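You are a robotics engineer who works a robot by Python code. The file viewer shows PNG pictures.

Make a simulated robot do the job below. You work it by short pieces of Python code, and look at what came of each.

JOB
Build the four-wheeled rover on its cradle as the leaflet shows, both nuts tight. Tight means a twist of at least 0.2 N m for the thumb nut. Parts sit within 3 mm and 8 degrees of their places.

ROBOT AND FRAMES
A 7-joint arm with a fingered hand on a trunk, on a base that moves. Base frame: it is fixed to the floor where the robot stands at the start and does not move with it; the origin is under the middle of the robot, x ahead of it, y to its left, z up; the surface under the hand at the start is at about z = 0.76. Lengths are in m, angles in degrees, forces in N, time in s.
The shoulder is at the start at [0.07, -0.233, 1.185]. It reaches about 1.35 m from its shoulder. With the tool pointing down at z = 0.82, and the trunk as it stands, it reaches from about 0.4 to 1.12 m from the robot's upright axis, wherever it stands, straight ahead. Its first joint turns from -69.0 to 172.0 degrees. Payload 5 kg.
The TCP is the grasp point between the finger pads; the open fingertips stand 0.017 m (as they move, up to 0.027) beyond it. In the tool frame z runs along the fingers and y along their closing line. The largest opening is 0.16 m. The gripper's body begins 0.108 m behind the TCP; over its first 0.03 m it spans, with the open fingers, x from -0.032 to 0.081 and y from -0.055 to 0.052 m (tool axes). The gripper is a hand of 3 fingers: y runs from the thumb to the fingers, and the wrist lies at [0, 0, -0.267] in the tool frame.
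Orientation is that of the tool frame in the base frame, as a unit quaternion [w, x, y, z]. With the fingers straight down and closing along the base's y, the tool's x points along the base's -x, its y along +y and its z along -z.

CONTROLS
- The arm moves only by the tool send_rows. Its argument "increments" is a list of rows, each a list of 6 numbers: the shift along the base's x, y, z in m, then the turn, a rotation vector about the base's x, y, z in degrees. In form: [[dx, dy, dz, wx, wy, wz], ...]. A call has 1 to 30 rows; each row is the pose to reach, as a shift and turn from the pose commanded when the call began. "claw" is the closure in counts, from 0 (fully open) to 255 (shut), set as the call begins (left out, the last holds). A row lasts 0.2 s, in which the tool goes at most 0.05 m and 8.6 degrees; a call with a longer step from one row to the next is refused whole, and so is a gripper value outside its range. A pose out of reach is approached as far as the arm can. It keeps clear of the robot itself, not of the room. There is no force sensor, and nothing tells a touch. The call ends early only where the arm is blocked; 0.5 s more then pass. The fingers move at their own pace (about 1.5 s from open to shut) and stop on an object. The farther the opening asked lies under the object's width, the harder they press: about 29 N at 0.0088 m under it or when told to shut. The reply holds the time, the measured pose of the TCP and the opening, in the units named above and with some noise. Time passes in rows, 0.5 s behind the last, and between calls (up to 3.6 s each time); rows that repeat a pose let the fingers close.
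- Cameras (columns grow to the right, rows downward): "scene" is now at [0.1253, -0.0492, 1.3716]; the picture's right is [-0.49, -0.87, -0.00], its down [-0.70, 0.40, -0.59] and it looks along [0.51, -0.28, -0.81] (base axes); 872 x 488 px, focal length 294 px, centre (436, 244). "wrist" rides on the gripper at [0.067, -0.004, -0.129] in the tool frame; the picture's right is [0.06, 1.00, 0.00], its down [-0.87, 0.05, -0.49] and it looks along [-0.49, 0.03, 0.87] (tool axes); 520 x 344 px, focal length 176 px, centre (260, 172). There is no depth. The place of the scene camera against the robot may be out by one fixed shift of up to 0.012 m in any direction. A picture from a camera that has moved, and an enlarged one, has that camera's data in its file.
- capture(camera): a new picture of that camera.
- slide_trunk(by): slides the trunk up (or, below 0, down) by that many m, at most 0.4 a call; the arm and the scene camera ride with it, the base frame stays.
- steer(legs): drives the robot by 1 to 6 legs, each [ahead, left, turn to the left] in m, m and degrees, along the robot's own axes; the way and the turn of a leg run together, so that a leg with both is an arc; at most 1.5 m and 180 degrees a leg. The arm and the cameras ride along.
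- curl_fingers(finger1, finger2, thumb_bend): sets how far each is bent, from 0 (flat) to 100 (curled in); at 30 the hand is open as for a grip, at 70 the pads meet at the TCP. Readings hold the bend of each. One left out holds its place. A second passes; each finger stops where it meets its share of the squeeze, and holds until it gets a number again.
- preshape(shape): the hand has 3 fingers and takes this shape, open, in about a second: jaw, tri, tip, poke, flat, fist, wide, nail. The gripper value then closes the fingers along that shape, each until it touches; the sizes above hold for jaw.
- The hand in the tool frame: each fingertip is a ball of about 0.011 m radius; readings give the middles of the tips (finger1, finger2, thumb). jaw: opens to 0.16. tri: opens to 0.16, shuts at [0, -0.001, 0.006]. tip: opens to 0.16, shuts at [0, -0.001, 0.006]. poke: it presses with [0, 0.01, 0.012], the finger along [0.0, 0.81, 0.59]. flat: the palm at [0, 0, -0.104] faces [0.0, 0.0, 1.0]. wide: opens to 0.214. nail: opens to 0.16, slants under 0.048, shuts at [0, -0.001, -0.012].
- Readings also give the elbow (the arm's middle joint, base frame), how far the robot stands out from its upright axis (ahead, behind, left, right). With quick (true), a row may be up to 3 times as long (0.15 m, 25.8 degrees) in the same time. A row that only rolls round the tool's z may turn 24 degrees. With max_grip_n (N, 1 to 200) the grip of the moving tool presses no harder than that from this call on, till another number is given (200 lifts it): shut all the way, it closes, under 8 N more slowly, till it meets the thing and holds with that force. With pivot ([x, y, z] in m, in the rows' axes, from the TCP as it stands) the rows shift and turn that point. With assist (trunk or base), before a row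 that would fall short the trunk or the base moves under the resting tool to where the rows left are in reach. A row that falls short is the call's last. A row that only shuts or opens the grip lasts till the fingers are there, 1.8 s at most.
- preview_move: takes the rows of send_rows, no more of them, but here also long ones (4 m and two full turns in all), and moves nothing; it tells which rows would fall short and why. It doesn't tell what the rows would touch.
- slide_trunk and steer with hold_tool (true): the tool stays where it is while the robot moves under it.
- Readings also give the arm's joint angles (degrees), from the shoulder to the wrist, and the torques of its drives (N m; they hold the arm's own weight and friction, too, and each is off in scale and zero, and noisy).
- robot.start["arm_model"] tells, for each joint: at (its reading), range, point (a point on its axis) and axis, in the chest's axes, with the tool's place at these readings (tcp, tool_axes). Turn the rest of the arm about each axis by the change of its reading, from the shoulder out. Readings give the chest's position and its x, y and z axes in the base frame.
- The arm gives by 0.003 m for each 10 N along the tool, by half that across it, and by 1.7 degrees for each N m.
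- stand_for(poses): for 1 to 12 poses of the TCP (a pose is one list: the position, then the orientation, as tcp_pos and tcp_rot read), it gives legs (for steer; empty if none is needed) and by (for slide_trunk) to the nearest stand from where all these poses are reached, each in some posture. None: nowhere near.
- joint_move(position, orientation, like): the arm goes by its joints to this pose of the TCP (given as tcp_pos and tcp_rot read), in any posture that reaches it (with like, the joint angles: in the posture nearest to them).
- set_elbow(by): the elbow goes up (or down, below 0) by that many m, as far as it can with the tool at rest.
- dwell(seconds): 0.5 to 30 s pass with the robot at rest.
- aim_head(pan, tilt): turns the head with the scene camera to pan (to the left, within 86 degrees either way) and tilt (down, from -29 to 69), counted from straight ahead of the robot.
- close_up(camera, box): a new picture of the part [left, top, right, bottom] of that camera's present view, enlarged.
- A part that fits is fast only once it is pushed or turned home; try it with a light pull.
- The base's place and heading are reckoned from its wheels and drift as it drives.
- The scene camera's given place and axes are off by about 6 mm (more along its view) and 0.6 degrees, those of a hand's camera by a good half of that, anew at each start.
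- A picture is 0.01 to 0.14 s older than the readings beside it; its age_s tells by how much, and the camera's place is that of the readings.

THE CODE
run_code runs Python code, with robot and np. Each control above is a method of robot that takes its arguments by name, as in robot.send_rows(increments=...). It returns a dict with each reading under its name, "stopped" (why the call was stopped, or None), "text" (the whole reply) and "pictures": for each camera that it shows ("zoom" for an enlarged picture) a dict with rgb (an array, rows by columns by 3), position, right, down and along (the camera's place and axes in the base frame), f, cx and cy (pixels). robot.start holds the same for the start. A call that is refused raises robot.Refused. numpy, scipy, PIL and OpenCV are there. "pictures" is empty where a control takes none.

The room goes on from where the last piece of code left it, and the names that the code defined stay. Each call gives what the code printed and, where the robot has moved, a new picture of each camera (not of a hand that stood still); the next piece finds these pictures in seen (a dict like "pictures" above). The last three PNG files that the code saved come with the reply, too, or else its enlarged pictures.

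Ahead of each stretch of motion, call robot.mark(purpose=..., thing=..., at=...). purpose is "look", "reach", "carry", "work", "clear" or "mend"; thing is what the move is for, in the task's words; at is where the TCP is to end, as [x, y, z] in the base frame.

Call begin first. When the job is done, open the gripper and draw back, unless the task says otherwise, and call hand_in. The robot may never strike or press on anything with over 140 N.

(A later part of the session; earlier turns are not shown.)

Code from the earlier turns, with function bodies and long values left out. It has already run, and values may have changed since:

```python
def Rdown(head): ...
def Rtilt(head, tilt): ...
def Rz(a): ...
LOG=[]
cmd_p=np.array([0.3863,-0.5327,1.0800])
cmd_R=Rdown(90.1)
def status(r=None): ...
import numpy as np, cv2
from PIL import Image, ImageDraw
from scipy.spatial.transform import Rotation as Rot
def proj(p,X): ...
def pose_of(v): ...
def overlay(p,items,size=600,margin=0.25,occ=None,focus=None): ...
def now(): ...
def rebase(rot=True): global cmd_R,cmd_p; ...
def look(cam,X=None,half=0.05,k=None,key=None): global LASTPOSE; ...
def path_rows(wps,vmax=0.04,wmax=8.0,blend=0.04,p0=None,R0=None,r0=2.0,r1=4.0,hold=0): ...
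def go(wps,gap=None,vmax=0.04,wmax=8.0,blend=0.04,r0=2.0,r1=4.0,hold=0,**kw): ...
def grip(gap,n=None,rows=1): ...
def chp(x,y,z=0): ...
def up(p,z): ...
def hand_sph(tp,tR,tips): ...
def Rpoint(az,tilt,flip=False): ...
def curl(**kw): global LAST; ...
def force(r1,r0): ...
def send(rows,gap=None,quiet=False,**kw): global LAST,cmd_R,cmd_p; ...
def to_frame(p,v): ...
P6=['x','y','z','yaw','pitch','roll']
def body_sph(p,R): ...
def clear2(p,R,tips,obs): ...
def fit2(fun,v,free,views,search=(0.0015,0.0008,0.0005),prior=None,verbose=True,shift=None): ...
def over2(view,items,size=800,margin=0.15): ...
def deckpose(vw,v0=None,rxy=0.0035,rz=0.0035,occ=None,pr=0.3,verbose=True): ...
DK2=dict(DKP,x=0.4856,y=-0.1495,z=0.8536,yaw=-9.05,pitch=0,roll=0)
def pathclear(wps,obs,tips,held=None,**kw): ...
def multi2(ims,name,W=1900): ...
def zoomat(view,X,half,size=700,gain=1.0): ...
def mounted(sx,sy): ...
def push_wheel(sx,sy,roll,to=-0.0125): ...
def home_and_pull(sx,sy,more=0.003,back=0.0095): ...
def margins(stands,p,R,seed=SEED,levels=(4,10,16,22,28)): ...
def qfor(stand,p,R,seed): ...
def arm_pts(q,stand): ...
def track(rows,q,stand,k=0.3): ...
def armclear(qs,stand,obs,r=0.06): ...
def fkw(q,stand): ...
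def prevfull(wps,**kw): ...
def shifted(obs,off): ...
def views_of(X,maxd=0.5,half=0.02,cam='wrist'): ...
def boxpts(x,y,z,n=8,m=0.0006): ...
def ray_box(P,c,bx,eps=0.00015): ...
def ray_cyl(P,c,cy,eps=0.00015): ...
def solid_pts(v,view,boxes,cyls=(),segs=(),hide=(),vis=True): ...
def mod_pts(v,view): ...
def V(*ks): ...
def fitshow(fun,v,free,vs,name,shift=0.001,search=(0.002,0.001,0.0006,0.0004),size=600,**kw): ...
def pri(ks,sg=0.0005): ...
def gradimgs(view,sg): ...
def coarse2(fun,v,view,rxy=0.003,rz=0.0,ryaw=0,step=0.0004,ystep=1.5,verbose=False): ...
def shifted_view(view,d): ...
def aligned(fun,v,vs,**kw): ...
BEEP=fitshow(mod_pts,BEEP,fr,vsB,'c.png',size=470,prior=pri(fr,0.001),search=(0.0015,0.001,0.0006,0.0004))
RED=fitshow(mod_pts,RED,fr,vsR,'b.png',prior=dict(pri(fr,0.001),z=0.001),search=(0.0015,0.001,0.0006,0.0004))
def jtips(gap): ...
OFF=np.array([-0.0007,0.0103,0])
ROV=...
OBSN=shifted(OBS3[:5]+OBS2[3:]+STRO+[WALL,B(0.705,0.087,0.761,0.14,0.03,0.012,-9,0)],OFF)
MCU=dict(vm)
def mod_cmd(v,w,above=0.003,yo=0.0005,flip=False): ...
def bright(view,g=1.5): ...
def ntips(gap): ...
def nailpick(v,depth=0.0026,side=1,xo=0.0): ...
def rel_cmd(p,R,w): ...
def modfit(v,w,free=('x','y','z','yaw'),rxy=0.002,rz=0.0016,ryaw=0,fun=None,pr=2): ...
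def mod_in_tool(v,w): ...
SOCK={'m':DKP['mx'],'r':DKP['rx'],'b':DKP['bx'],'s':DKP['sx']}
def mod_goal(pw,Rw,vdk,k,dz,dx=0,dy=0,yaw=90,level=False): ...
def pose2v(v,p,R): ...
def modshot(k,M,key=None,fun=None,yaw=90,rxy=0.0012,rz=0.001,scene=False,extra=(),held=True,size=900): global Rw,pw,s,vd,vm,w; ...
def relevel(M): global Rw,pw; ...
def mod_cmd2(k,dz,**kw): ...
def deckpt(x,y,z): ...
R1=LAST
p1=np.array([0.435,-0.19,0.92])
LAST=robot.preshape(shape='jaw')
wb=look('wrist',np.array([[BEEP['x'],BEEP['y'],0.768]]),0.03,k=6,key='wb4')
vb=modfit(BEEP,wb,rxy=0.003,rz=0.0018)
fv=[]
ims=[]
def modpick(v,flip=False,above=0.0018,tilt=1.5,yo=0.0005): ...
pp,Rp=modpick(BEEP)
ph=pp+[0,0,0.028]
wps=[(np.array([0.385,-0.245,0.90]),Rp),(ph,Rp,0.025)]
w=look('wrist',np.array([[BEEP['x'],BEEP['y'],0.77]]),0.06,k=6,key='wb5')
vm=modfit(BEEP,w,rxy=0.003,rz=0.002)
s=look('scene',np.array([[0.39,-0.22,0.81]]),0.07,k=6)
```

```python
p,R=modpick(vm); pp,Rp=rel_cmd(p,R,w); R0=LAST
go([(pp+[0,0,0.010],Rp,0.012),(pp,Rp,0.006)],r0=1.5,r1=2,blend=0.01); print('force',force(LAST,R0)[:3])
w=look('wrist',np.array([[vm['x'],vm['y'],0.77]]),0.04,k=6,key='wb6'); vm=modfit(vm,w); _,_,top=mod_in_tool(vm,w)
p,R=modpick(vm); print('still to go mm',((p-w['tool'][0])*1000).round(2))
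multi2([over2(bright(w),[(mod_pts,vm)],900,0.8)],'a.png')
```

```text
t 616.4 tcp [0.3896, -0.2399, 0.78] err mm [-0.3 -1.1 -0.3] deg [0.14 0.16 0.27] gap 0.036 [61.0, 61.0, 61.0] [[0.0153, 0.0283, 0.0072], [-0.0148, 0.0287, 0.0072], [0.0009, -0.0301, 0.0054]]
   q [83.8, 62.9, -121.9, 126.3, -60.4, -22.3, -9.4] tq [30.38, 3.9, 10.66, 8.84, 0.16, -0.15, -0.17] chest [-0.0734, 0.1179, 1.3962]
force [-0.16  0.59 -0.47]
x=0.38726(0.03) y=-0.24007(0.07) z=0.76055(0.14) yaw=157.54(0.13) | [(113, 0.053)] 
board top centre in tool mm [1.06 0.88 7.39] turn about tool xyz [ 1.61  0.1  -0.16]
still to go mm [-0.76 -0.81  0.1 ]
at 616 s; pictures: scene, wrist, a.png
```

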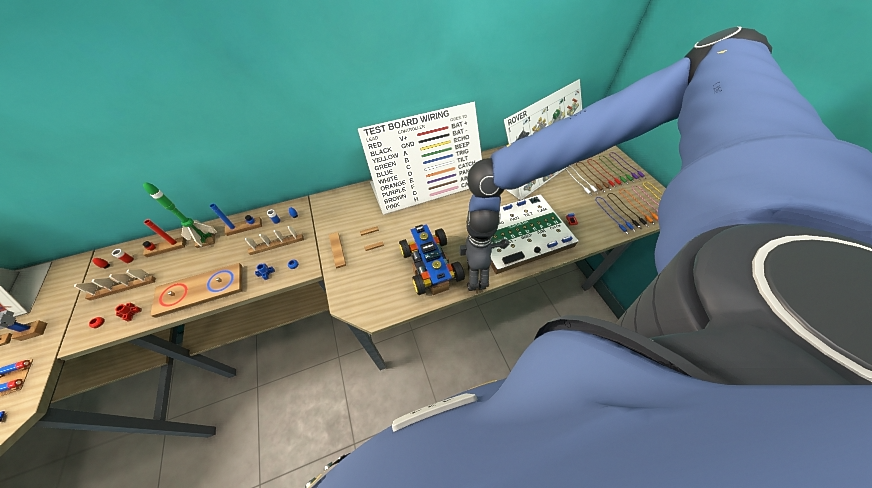

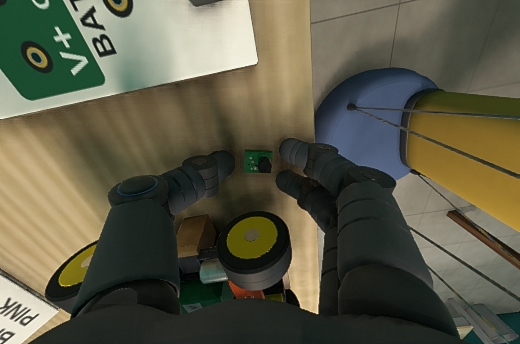

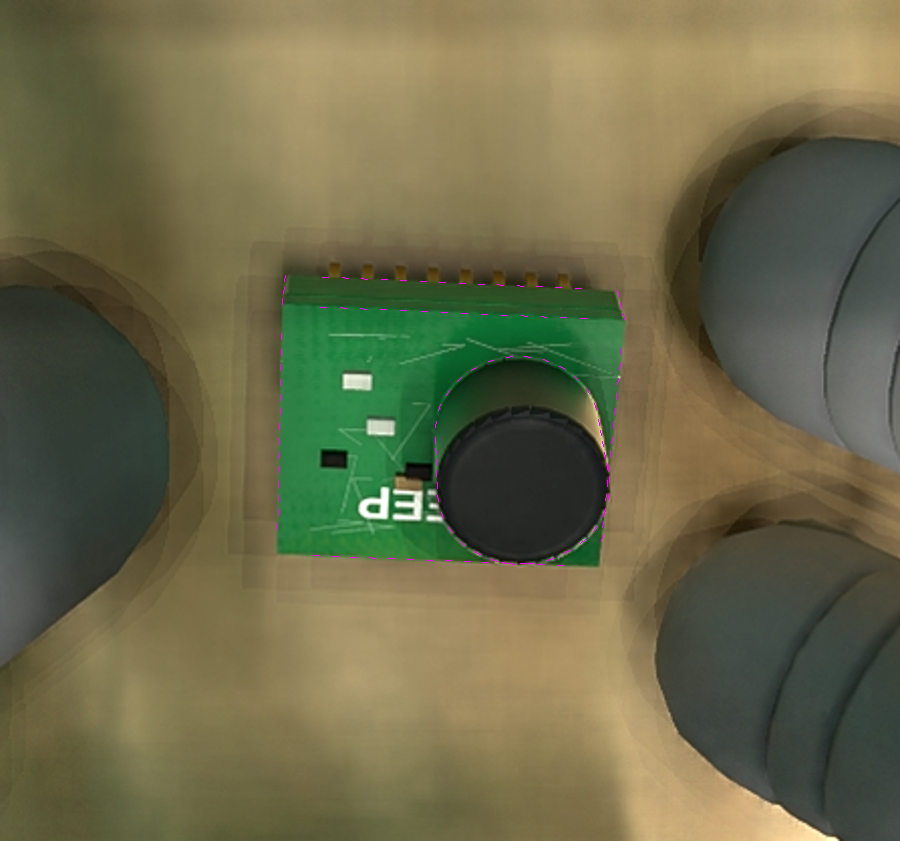

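```python
dp=(p-w['tool'][0])*0.85; dp[2]=-0.0001
send([(cmd_p+dp,cmd_R.copy())]*4,0.010,max_grip_n=7); print('force',force(LAST,R0)[:3])
w=look('wrist',np.array([[vm['x'],vm['y'],0.77]]),0.04,k=6,key='wb7'); vm=modfit(vm,w,P6,ryaw=3,pr=1); pw,Rw,top=mod_in_tool(vm,w)
multi2([over2(bright(w),[(mod_pts,vm)],900,0.8)],'a.png')
```

```text
t 617.7 tcp [0.3897, -0.2403, 0.7801] err mm [ 0.4 -0.8 -0.1] deg [ 0.02 -0.06  0.18] gap 0.0192 [66.0, 66.0, 65.0] [[0.0155, 0.019, 0.0067], [-0.0149, 0.0174, 0.0064], [0.0004, -0.0217, 0.0053]]
   q [83.8, 62.9, -121.9, 126.3, -60.4, -22.3, -9.4] tq [29.7, 3.35, 9.57, 9.29, -0.01, -0.18, -0.1] chest [-0.0735, 0.1179, 1.3962]
force [0.92 0.46 0.59]
x=0.38776(0.08) y=-0.23985(0.10) z=0.76089(0.17) yaw=163.91(0.22) pitch=-4.52(0.27) roll=-0.85(0.19) | [(79, 0.029)] 
board top centre in tool mm [ 0.4  -0.2   7.18] turn about tool xyz [-3.   -0.38 -6.5 ]
at 618 s; pictures: scene, wrist, a.png
```

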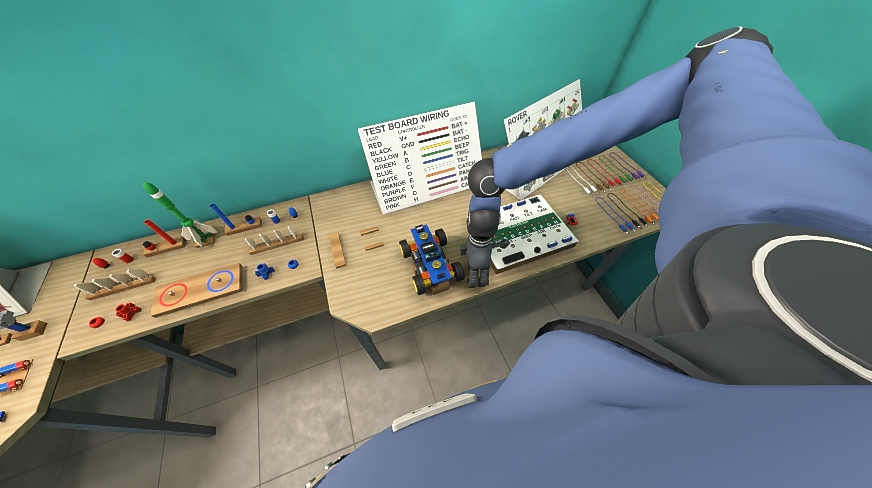

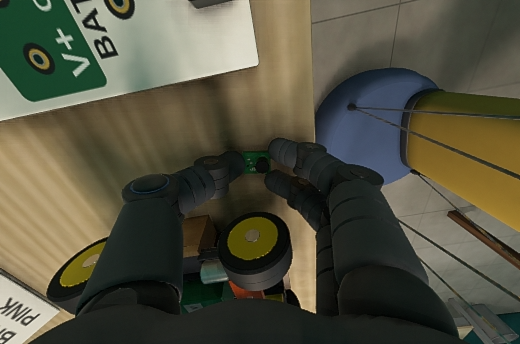

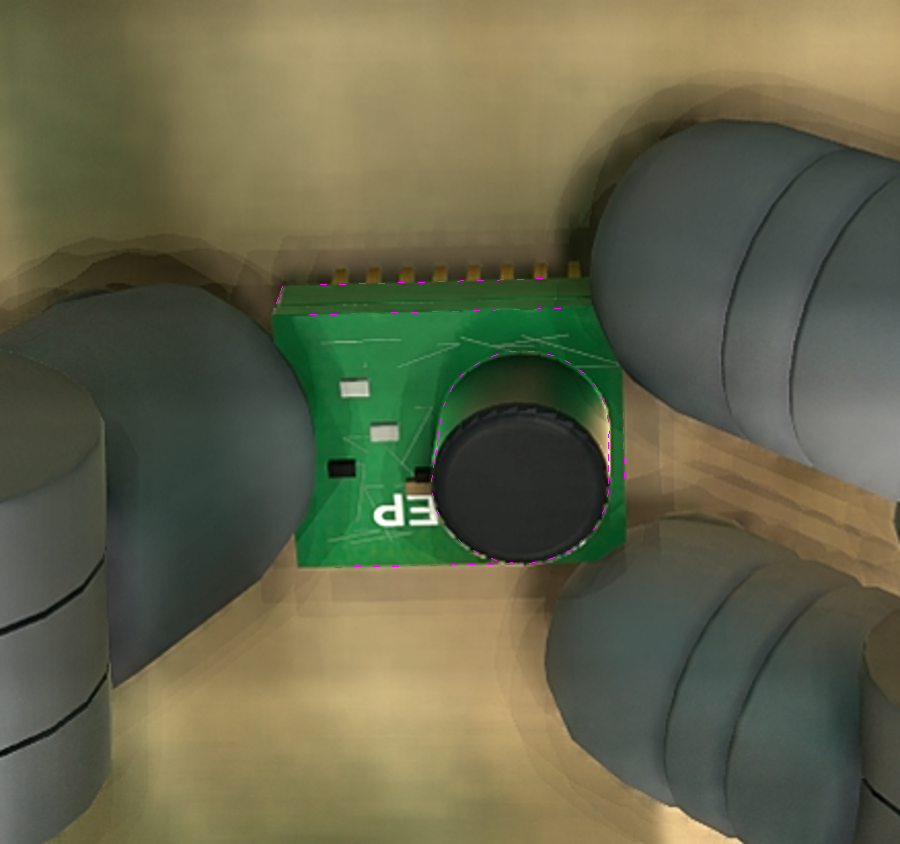

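```python
pm,Rm=mod_goal(pw,Rw,DK2,'b',0.008)
robot.mark(purpose='carry',thing='BEEP module',at=pm.tolist())
go([(cmd_p+[-0.001,-0.003,0.02],cmd_R,0.008)],r0=1.5,r1=1.5)
tp,tR=now(); w=look('wrist',np.array([tp]),0.04,k=6,key='wb8'); tp,tR=w['tool']; vm=modfit(pose2v(BEEP,tp+tR@pw,tR@Rw),w,P6,ryaw=3,pr=3); pw,Rw,top=mod_in_tool(vm,w)
multi2([over2(bright(w),[(mod_pts,vm)],900,0.8)],'a.png')
```

```text
t 619.2 tcp [0.3881, -0.2452, 0.8005] err mm [-0.2 -2.7  0.3] deg [ 0.02 -0.06  0.18] gap 0.0158 [69.0, 69.0, 66.0] [[0.015, 0.0139, 0.0036], [-0.0154, 0.0134, 0.0052], [0.0003, -0.0155, 0.0028]]
   q [85.4, 64.3, -121.1, 128.0, -62.5, -21.3, -8.6] tq [29.81, 3.01, 10.16, 9.28, 0.0, -0.29, -0.17] chest [-0.0735, 0.1178, 1.3962]
x=0.38682(0.43) y=-0.24536(0.47) z=0.78972(0.77) yaw=157.81(3.98) pitch=-4.80(0.92) roll=-0.98(1.77) | [(12, 0.013)] 
board top centre in tool mm [ 2.76 -1.01 -0.82] turn about tool xyz [-3.2  -0.87 -0.41]
at 619 s; pictures: scene, wrist, a.png
```

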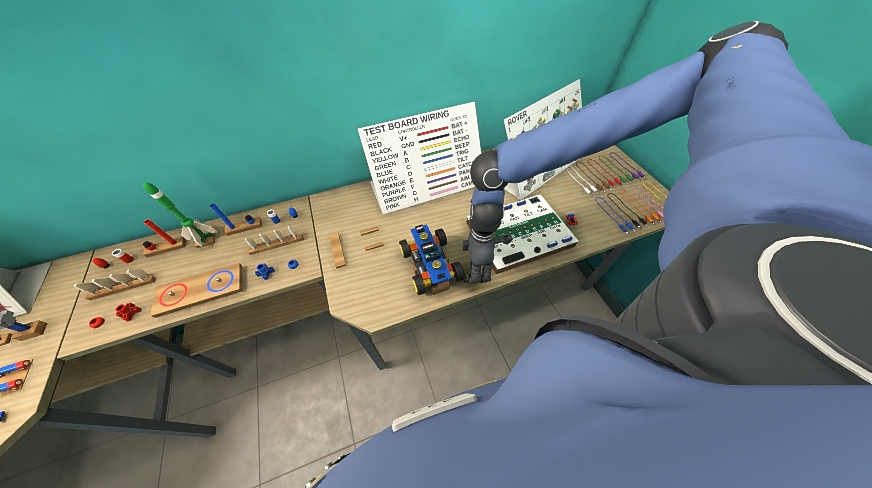

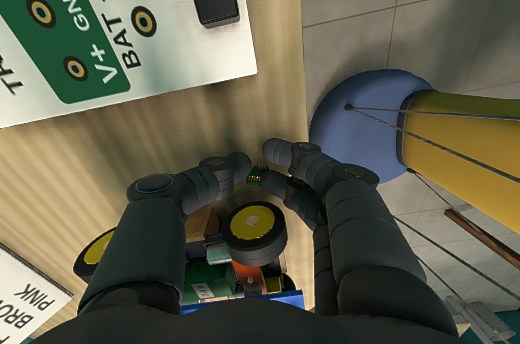

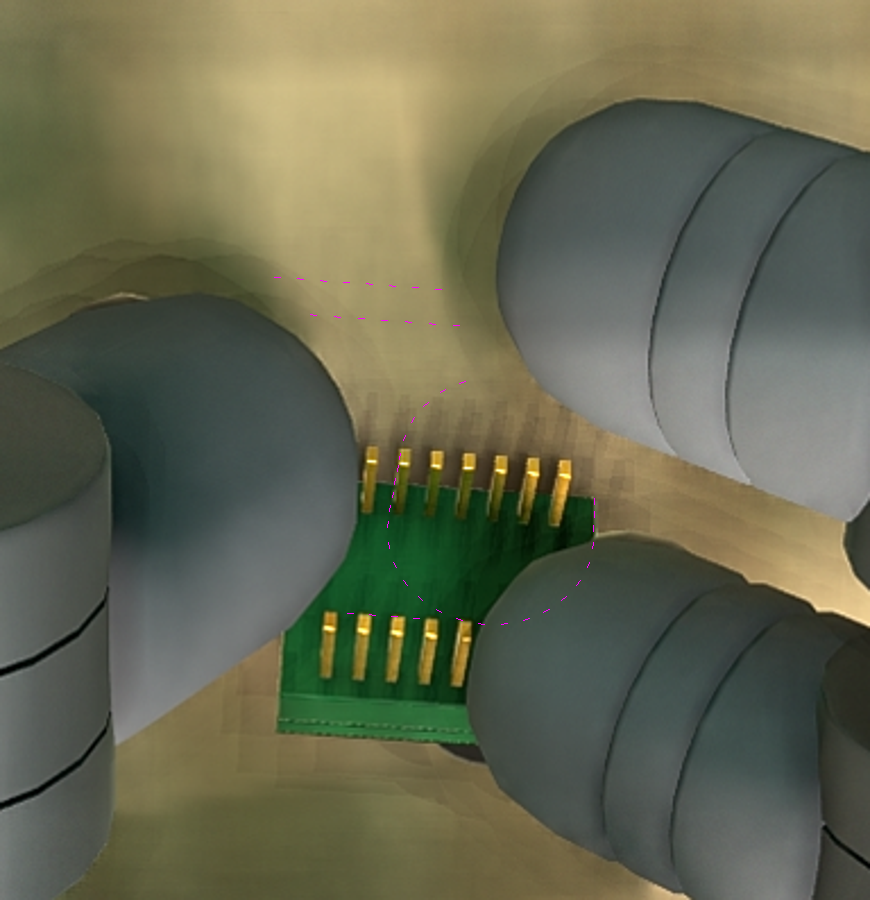

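```python
def beep_pts(v,view):
    L,W,hp,T=v['L'],v['W'],v['hp'],v['T']; t=hp+T; bx=[((-L/2,L/2),(-W/2,W/2),(hp,t),14)]
    segs=[]
    for sy in(-1,1):
        for i in range(8):
            for sx in(-1,1): x=(i-3.5)*0.00254+sx*0.0005; segs.append(((x,sy*v['py'],0.0005),(x,sy*v['py'],hp-0.0005),2))
    return solid_pts(v,view,bx,[(np.array([v['cx'],v['cy'],0.]),2,v['cr'],(t,t+v['ch']))],segs)
BEEP['py']=0.0075
wv=dict(w); sp=w['sph']; wv['sph']=[(c,r-0.001) for c,r in sp]
best=[]
for roll in (90,105,119,135):
    R=Rz(157)@Rot.from_euler('x',roll,degrees=True).as_matrix(); corner=np.array([0,-0.01,0.012]); 
    # picture: upper long edge of the board's top face
    zc=0.7603+(R@np.array([0,0.02,0]))[2]; tt=np.array([0,0.01,0.012])
    u0=proj(w,np.array([[vm['x'],vm['y'],0.79]]))[0]
    p0=np.array([0.392,-0.232,0.7603])-R@corner
    v=coarse2(beep_pts,pose2v(BEEP,p0,R),wv,rxy=0.016,rz=0,ryaw=6,step=0.0006,ystep=3,verbose=True)
    v=fit2(beep_pts,v,P6,[wv],search=(0.001,0.0006,0.0004),prior=dict(z=0.002,pitch=2)); best.append(v)
multi2([over2(bright(wv),[(beep_pts,v)],470,0.4) for v in best],'a.png')
s=look('scene',np.array([[0.39,-0.23,0.78]]),0.06,k=6); multi2([zoomat(s,np.array([0.39,-0.23,0.78]),0.05,700,1.5),zoomat(w,np.array([0.393,-0.228,0.772]),0.025,900,1.5)],'b.png')
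```

```text
coarse [ 1.4 10.4  0. ] 6.0 1.8
x=0.38846(0.13) y=-0.23286(0.46) z=0.77051(0.79) yaw=157.14(0.28) pitch=-1.35(0.22) roll=89.09(0.46) | [(42, 0.069)] 
coarse [ 9.8 11.6  0. ] -3.0 2.16
x=0.39921(0.19) y=-0.22688(0.48) z=0.77042(0.79) yaw=155.46(0.43) pitch=0.30(0.31) roll=111.58(0.49) | [(49, 0.035)] 
coarse [3.8 9.8 0. ] 0.0 2.62
x=0.39408(0.15) y=-0.22626(0.43) z=0.77287(0.69) yaw=156.09(0.37) pitch=0.28(0.23) roll=116.29(0.51) | [(67, 0.069)] 
coarse [1.4 5.  0. ] -3.0 2.67
x=0.39385(0.17) y=-0.22633(0.43) z=0.77166(0.70) yaw=156.24(0.37) pitch=-0.53(0.34) roll=132.72(0.66) | [(57, 0.045)]
at 619 s; pictures: a.png, b.png
```

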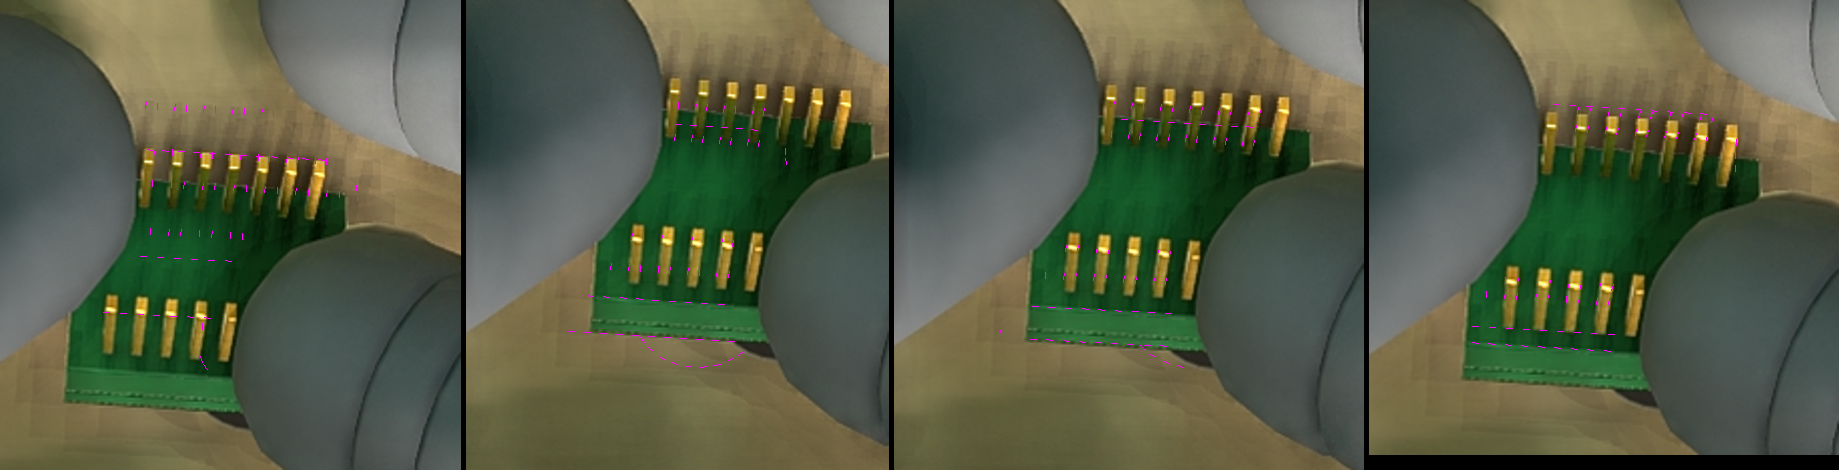

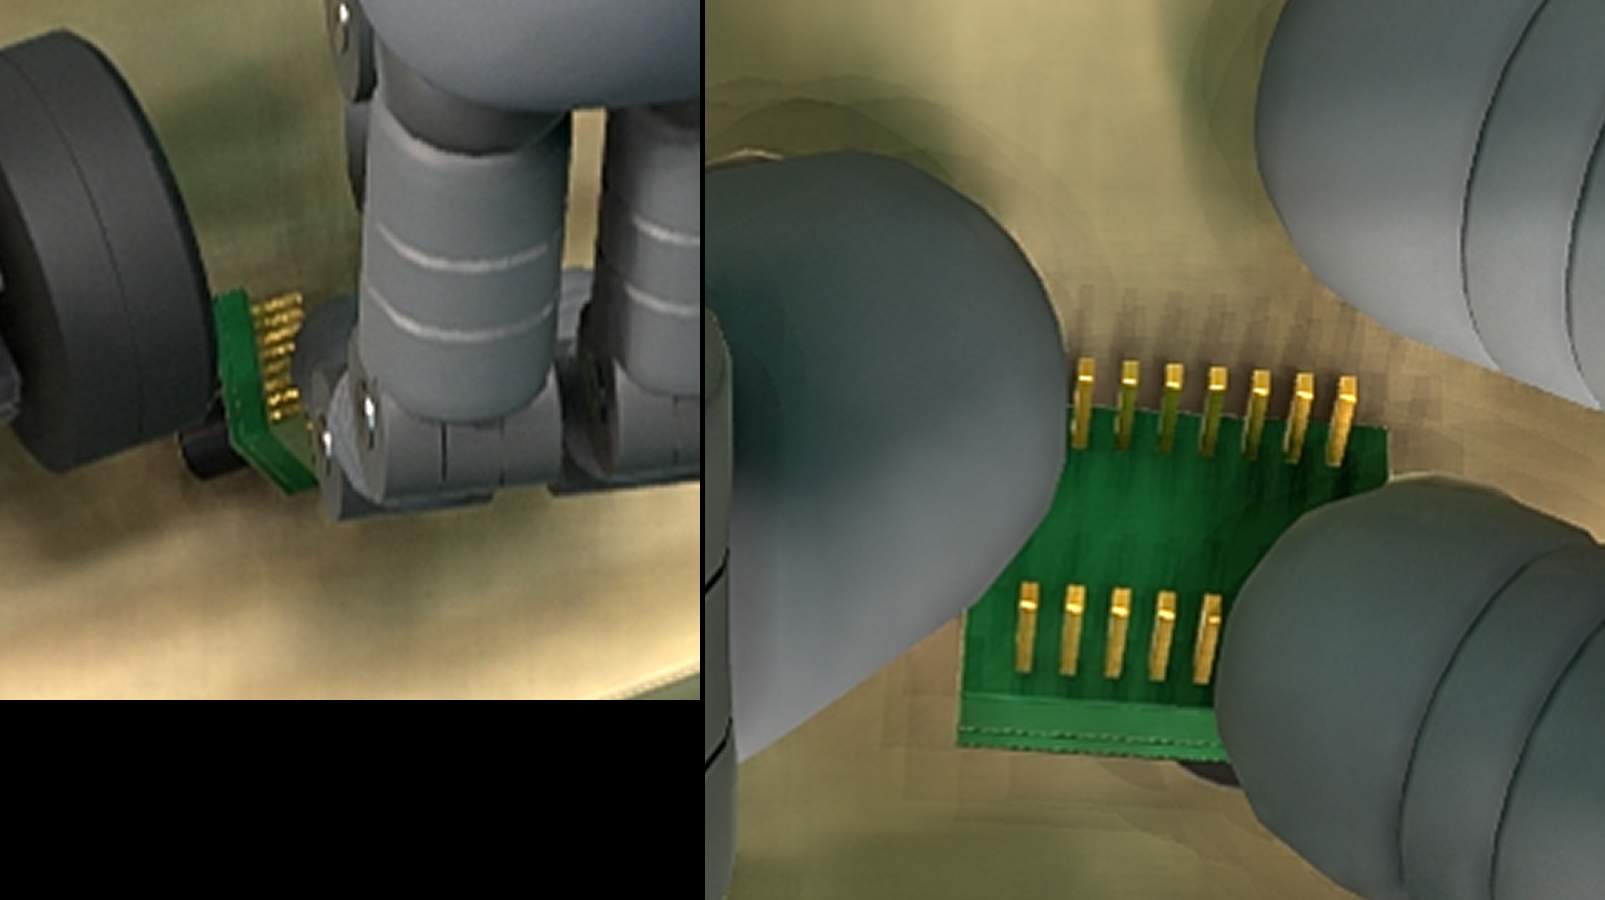

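```python
import inspect
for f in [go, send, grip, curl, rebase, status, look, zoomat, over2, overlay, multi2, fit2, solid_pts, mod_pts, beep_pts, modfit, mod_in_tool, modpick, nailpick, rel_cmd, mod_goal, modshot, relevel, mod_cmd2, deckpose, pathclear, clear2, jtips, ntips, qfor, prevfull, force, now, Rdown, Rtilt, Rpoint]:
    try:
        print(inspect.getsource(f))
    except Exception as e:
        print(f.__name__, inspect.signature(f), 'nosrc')
print(BEEP, RED, best)
```

```text
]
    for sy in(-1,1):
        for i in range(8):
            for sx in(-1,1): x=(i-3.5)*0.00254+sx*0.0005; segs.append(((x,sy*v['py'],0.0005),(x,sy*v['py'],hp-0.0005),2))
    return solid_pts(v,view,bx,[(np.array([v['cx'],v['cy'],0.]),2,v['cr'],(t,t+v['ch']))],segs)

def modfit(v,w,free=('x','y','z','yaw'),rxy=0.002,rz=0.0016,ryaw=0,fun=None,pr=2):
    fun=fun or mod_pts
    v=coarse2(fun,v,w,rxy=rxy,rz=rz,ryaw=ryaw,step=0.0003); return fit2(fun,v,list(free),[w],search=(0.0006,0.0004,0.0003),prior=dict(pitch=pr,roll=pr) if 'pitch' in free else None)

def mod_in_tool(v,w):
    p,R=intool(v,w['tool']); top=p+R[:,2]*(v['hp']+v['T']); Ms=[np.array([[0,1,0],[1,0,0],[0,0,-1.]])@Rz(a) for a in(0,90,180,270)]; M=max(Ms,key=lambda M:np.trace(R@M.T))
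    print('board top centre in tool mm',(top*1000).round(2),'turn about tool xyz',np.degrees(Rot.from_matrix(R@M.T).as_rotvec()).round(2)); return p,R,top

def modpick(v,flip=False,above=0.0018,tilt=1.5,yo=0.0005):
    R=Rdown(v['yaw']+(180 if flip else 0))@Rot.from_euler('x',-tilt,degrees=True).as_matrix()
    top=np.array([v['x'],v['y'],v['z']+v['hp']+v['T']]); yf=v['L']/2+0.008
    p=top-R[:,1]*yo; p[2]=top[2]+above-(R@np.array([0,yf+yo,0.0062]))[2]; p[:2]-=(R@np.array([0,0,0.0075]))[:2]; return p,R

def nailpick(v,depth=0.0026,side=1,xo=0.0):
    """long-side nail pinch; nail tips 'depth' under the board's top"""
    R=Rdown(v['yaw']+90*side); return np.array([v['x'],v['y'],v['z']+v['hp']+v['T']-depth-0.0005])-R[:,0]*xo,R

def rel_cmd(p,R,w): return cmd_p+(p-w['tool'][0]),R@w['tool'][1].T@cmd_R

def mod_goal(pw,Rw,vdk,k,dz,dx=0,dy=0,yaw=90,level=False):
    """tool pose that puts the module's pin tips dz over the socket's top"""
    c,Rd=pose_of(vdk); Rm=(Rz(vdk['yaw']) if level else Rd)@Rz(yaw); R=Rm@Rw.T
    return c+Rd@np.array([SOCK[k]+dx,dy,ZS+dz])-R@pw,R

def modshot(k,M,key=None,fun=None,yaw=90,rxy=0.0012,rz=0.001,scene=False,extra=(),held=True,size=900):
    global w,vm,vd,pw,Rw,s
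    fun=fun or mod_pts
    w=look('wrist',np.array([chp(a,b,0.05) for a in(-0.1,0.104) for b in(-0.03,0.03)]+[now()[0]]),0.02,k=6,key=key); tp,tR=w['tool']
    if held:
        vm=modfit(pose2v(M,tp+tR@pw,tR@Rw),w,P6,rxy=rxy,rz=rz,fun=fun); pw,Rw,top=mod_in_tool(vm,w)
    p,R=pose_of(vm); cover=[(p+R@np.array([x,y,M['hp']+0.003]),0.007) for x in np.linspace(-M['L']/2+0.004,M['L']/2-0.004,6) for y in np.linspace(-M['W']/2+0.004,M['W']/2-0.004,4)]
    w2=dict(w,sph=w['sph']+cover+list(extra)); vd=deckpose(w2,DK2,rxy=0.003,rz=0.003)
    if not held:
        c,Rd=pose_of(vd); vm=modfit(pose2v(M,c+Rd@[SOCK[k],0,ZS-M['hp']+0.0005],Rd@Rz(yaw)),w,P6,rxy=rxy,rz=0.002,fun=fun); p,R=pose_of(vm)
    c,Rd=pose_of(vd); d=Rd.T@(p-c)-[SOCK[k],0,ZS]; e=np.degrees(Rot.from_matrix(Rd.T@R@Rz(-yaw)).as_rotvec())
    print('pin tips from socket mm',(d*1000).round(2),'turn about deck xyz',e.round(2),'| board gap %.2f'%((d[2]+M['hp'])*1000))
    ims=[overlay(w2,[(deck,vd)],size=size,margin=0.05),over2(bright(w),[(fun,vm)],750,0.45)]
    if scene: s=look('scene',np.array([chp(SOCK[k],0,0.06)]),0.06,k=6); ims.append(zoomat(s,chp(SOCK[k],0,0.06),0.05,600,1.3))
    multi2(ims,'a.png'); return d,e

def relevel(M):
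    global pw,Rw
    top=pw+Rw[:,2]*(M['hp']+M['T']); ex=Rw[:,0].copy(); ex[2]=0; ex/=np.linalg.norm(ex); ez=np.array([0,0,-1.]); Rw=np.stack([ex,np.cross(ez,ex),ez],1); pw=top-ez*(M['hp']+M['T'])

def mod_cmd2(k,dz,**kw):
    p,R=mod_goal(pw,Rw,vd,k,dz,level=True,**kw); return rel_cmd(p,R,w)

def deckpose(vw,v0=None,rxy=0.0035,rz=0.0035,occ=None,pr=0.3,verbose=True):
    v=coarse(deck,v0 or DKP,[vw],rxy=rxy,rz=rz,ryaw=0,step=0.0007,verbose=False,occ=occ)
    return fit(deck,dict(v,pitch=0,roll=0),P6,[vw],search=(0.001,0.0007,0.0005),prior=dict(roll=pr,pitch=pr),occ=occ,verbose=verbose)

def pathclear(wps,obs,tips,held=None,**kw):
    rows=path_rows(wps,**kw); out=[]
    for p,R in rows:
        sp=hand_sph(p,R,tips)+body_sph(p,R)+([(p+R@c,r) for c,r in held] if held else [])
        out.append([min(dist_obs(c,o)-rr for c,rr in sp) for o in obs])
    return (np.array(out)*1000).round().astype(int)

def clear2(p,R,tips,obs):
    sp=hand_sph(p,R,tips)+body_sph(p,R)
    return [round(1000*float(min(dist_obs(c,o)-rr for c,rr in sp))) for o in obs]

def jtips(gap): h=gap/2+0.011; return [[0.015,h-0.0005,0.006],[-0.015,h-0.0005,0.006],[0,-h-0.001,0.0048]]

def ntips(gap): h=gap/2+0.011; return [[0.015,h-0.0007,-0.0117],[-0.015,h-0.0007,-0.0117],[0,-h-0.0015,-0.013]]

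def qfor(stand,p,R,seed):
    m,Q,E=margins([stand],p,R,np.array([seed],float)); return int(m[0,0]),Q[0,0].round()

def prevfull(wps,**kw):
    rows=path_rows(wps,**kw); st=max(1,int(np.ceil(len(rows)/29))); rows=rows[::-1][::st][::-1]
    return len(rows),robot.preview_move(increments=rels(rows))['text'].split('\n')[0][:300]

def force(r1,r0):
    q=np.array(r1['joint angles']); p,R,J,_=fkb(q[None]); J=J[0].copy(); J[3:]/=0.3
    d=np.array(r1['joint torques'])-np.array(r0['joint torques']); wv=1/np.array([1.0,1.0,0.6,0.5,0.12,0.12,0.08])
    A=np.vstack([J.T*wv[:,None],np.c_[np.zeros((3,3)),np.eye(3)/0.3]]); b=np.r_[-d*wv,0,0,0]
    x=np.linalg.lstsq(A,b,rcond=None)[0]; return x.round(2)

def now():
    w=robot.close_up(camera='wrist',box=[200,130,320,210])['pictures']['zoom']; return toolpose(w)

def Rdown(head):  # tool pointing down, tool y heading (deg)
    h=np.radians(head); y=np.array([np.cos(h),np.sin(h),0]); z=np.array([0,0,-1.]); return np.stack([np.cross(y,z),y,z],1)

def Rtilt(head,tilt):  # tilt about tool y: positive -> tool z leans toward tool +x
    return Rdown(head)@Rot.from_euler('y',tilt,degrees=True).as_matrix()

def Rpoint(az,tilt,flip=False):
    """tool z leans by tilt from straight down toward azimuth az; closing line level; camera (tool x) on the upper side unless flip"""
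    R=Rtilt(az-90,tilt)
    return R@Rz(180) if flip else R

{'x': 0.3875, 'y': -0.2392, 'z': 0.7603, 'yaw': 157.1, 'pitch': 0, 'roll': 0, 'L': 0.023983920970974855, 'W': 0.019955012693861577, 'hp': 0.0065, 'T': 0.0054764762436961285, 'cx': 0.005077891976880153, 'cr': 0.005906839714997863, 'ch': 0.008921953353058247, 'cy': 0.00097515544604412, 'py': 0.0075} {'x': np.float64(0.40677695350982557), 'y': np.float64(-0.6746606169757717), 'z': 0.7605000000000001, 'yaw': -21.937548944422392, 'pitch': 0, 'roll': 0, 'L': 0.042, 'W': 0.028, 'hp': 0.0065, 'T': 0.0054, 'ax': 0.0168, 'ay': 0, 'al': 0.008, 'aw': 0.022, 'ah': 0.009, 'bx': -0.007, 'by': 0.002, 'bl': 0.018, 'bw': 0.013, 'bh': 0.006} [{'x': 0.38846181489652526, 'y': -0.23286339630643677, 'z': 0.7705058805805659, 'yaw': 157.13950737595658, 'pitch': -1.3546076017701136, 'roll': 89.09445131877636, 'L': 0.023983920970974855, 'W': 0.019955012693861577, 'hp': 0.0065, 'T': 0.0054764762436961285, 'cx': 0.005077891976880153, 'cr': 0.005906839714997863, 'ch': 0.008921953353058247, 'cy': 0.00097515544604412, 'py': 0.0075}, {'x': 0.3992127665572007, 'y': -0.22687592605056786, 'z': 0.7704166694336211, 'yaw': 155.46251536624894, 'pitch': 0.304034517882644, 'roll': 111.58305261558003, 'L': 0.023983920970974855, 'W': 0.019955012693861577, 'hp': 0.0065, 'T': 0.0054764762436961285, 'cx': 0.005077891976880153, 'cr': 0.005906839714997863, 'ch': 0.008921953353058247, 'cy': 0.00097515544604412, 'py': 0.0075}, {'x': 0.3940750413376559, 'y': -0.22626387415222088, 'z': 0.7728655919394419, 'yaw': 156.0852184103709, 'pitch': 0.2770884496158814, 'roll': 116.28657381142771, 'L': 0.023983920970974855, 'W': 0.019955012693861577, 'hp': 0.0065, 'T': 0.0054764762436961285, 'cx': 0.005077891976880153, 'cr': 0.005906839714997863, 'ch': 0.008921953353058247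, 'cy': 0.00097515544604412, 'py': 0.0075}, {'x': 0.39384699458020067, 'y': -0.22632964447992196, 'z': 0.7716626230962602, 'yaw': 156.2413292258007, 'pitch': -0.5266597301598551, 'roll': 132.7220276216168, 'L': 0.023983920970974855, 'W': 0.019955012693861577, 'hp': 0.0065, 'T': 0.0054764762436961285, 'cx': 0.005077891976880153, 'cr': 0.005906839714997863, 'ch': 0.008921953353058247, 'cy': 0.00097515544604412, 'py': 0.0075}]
at 619 s; pictures: none, as the robot has not moved
```

```python
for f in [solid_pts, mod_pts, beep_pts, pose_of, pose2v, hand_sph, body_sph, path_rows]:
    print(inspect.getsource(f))
X0=np.array([0.392,-0.228,0.772])
w=look('wrist',np.array([X0]),0.05,k=6); s=look('scene',np.array([X0]),0.06,k=6)
multi2([zoomat(w,X0,0.04,900,1.4),zoomat(s,X0,0.06,900,1.4)],'a.png')
```

```text
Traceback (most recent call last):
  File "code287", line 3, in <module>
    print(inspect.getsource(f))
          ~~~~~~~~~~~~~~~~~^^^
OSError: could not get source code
at 619 s; pictures: none, as the robot has not moved
```

```python
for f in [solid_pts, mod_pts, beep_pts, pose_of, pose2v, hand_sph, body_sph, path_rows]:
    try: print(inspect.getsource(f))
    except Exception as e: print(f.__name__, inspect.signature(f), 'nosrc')
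X0=np.array([0.392,-0.228,0.772])
w=look('wrist',np.array([X0]),0.05,k=6); s=look('scene',np.array([X0]),0.06,k=6)
multi2([zoomat(w,X0,0.04,900,1.4),zoomat(s,X0,0.06,900,1.4)],'a.png')
print(w['tool'],w['position'],s['position'])
```

```text
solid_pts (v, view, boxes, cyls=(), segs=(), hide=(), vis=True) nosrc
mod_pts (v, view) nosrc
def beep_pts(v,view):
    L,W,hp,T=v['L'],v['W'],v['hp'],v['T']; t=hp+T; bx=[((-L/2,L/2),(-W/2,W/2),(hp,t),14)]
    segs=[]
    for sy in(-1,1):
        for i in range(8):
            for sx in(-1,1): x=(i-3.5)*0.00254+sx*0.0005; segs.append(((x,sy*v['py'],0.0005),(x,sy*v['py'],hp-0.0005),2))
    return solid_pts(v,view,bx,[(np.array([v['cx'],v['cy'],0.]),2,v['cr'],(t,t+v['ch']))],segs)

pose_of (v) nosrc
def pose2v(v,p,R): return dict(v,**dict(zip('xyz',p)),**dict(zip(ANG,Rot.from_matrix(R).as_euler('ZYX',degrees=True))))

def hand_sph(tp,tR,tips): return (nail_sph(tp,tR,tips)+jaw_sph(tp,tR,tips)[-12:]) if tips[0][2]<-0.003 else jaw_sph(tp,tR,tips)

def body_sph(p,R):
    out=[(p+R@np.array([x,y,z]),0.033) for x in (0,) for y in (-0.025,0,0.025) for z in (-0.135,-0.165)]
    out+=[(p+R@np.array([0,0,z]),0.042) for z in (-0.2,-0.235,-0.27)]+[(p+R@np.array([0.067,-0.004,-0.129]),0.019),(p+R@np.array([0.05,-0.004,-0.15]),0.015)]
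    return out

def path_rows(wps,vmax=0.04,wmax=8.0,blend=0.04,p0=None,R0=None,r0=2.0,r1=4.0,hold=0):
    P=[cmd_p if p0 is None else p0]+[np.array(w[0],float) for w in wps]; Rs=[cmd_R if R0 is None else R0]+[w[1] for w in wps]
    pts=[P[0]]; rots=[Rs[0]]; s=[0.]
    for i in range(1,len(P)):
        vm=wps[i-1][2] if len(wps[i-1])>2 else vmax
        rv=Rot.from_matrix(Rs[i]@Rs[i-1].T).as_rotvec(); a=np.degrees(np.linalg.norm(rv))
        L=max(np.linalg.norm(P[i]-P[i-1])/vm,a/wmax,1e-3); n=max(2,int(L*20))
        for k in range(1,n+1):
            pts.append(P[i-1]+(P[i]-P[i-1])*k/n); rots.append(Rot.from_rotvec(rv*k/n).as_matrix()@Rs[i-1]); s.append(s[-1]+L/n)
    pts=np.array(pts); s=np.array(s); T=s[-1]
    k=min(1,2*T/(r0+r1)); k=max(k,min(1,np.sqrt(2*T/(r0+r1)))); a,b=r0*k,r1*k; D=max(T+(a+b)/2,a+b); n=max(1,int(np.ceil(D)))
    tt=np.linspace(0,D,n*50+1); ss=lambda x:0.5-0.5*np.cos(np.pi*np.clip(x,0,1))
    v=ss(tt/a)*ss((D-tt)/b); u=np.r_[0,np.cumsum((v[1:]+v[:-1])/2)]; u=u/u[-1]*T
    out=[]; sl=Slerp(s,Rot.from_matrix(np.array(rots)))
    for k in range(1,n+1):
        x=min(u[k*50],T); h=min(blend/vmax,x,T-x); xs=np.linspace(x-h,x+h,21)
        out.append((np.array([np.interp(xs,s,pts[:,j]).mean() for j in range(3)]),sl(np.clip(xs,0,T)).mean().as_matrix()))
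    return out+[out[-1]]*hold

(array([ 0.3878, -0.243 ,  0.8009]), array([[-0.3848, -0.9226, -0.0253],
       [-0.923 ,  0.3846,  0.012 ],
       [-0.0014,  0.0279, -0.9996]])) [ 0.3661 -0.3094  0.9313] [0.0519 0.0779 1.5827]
at 619 s; pictures: a.png
```

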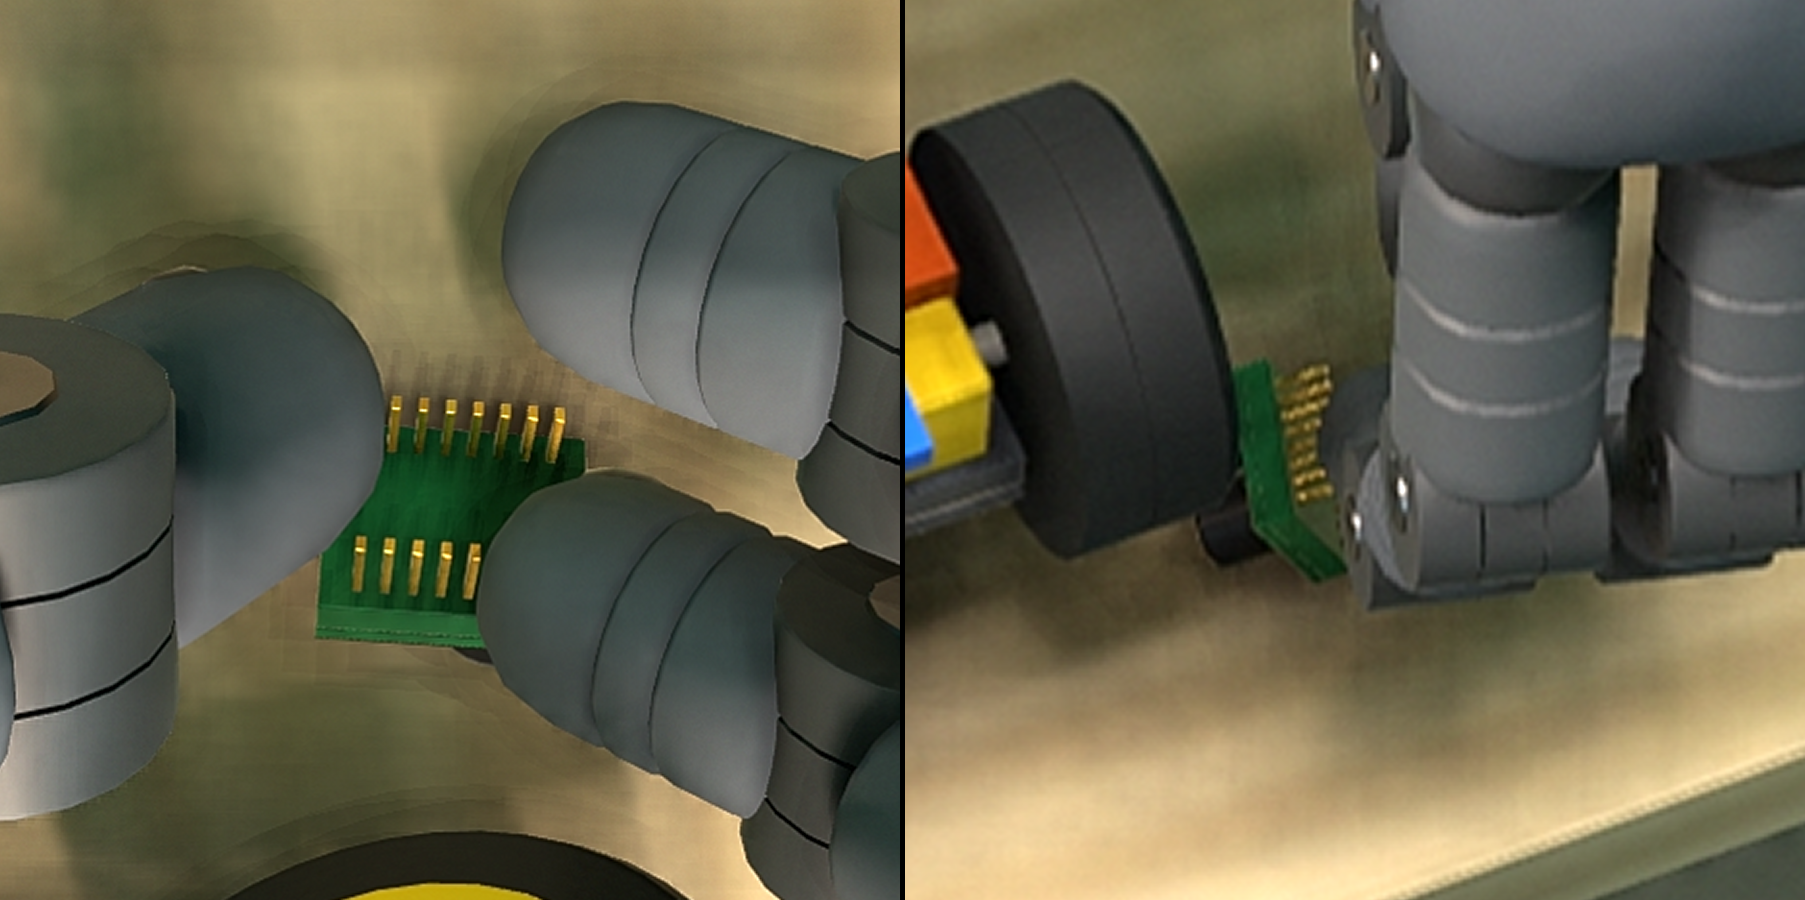

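```python
from scipy.optimize import least_squares
def unz(view,X,half,size,px):
    u=proj(view,np.atleast_2d(X))[0]; dep=(np.array(X)-view['position'])@view['along']; h=half*view['f']/dep
    return u-h+np.array(px,float)*2*h/size
hp,T,L,W=BEEP['hp'],BEEP['T'],BEEP['L'],BEEP['W']
obs_w=[((-L/2,W/2,hp),(320,603)),((-L/2,W/2,hp+T),(318,636)),((L/2,-W/2,hp),(584,441))]
for i,px in zip(range(1,8),[(396,401),(424,402),(451,404),(478,406),(505,408),(532,410),(559,412)]): obs_w.append((((i-3.5)*0.00254,-0.0075,0),px))
for i,px in zip(range(0,5),[(360,541),(388,543),(417,545),(446,547),(475,549)]): obs_w.append((((i-3.5)*0.00254,0.0075,0),px))
def res(x):
    p=x[:3]; R=Rot.from_euler('ZYX',x[3:6],degrees=True).as_matrix(); r=[]
    for m,px in obs_w: r+=list(proj(w,np.array([p+R@np.array(m)]))[0]-unz(w,X0,0.04,900,px))
    r.append(((p+R@np.array([0,-W/2,hp+T]))[2]-0.7603)*3000); r.append(x[4]*2)
    return r
sol=least_squares(res,[0.393,-0.226,0.773,156,0,118],x_scale=[1e-3]*3+[1]*3); print(sol.x,np.round(sol.fun,1))
vb=dict(BEEP,**dict(zip(['x','y','z','yaw','pitch','roll'],sol.x)))
vb2=fit2(beep_pts,vb,P6,[w],search=(0.0005,0.0004,0.0003),prior=dict(pitch=1))
multi2([over2(bright(w),[(beep_pts,vb)],800,0.5),over2(bright(s),[(beep_pts,vb)],800,0.5)],'a.png')
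p,R=pose_of(vb)
for nm,m in dict(low_top=(0,-W/2,hp+T),low_bot=(0,-W/2,hp),up_top=(0,W/2,hp+T),up_bot=(0,W/2,hp),pinlow=(0,-0.0075,0),pinup=(0,0.0075,0),buz=(BEEP['cx'],BEEP['cy']-BEEP['cr'],hp+T+BEEP['ch']),buzup=(BEEP['cx'],BEEP['cy']+BEEP['cr'],hp+T+BEEP['ch']),c=(0,0,hp+T/2)).items(): print(nm,(p+R@np.array(m)).round(4))
print(LAST['fingertips'],LAST['bend'])
```

```text
[  0.3914  -0.2265   0.7745 155.9932   0.2388 116.2488] [-0.8 -0.2 -0.6 -0.9  0.8 -3.  -1.2  0.8 -1.1  1.2 -0.6  1.1 -0.   1.   0.5  0.9  1.   0.7  1.5  0.6 -0.8 -0.2 -0.  -0.3  0.3 -0.5  0.5 -0.6  0.7 -0.8 -0.1  0.5]
x=0.39103(0.14) y=-0.22729(0.38) z=0.77620(0.59) yaw=155.97(0.35) pitch=0.78(0.29) roll=114.21(0.49) | [(58, 0.067)] 
low_top [ 0.394  -0.2208  0.7603]
low_bot [ 0.392  -0.2252  0.7627]
up_top [ 0.3975 -0.2127  0.7782]
up_bot [ 0.3955 -0.2172  0.7806]
pinlow [ 0.39   -0.2296  0.7678]
pinup [ 0.3927 -0.2235  0.7812]
buz [ 0.3935 -0.2093  0.7608]
buzup [ 0.3956 -0.2046  0.7714]
c [ 0.3948 -0.219   0.7704]
[[0.015, 0.0139, 0.0036], [-0.0154, 0.0134, 0.0052], [0.0003, -0.0155, 0.0028]] [69.0, 69.0, 66.0]
at 619 s; pictures: a.png
```

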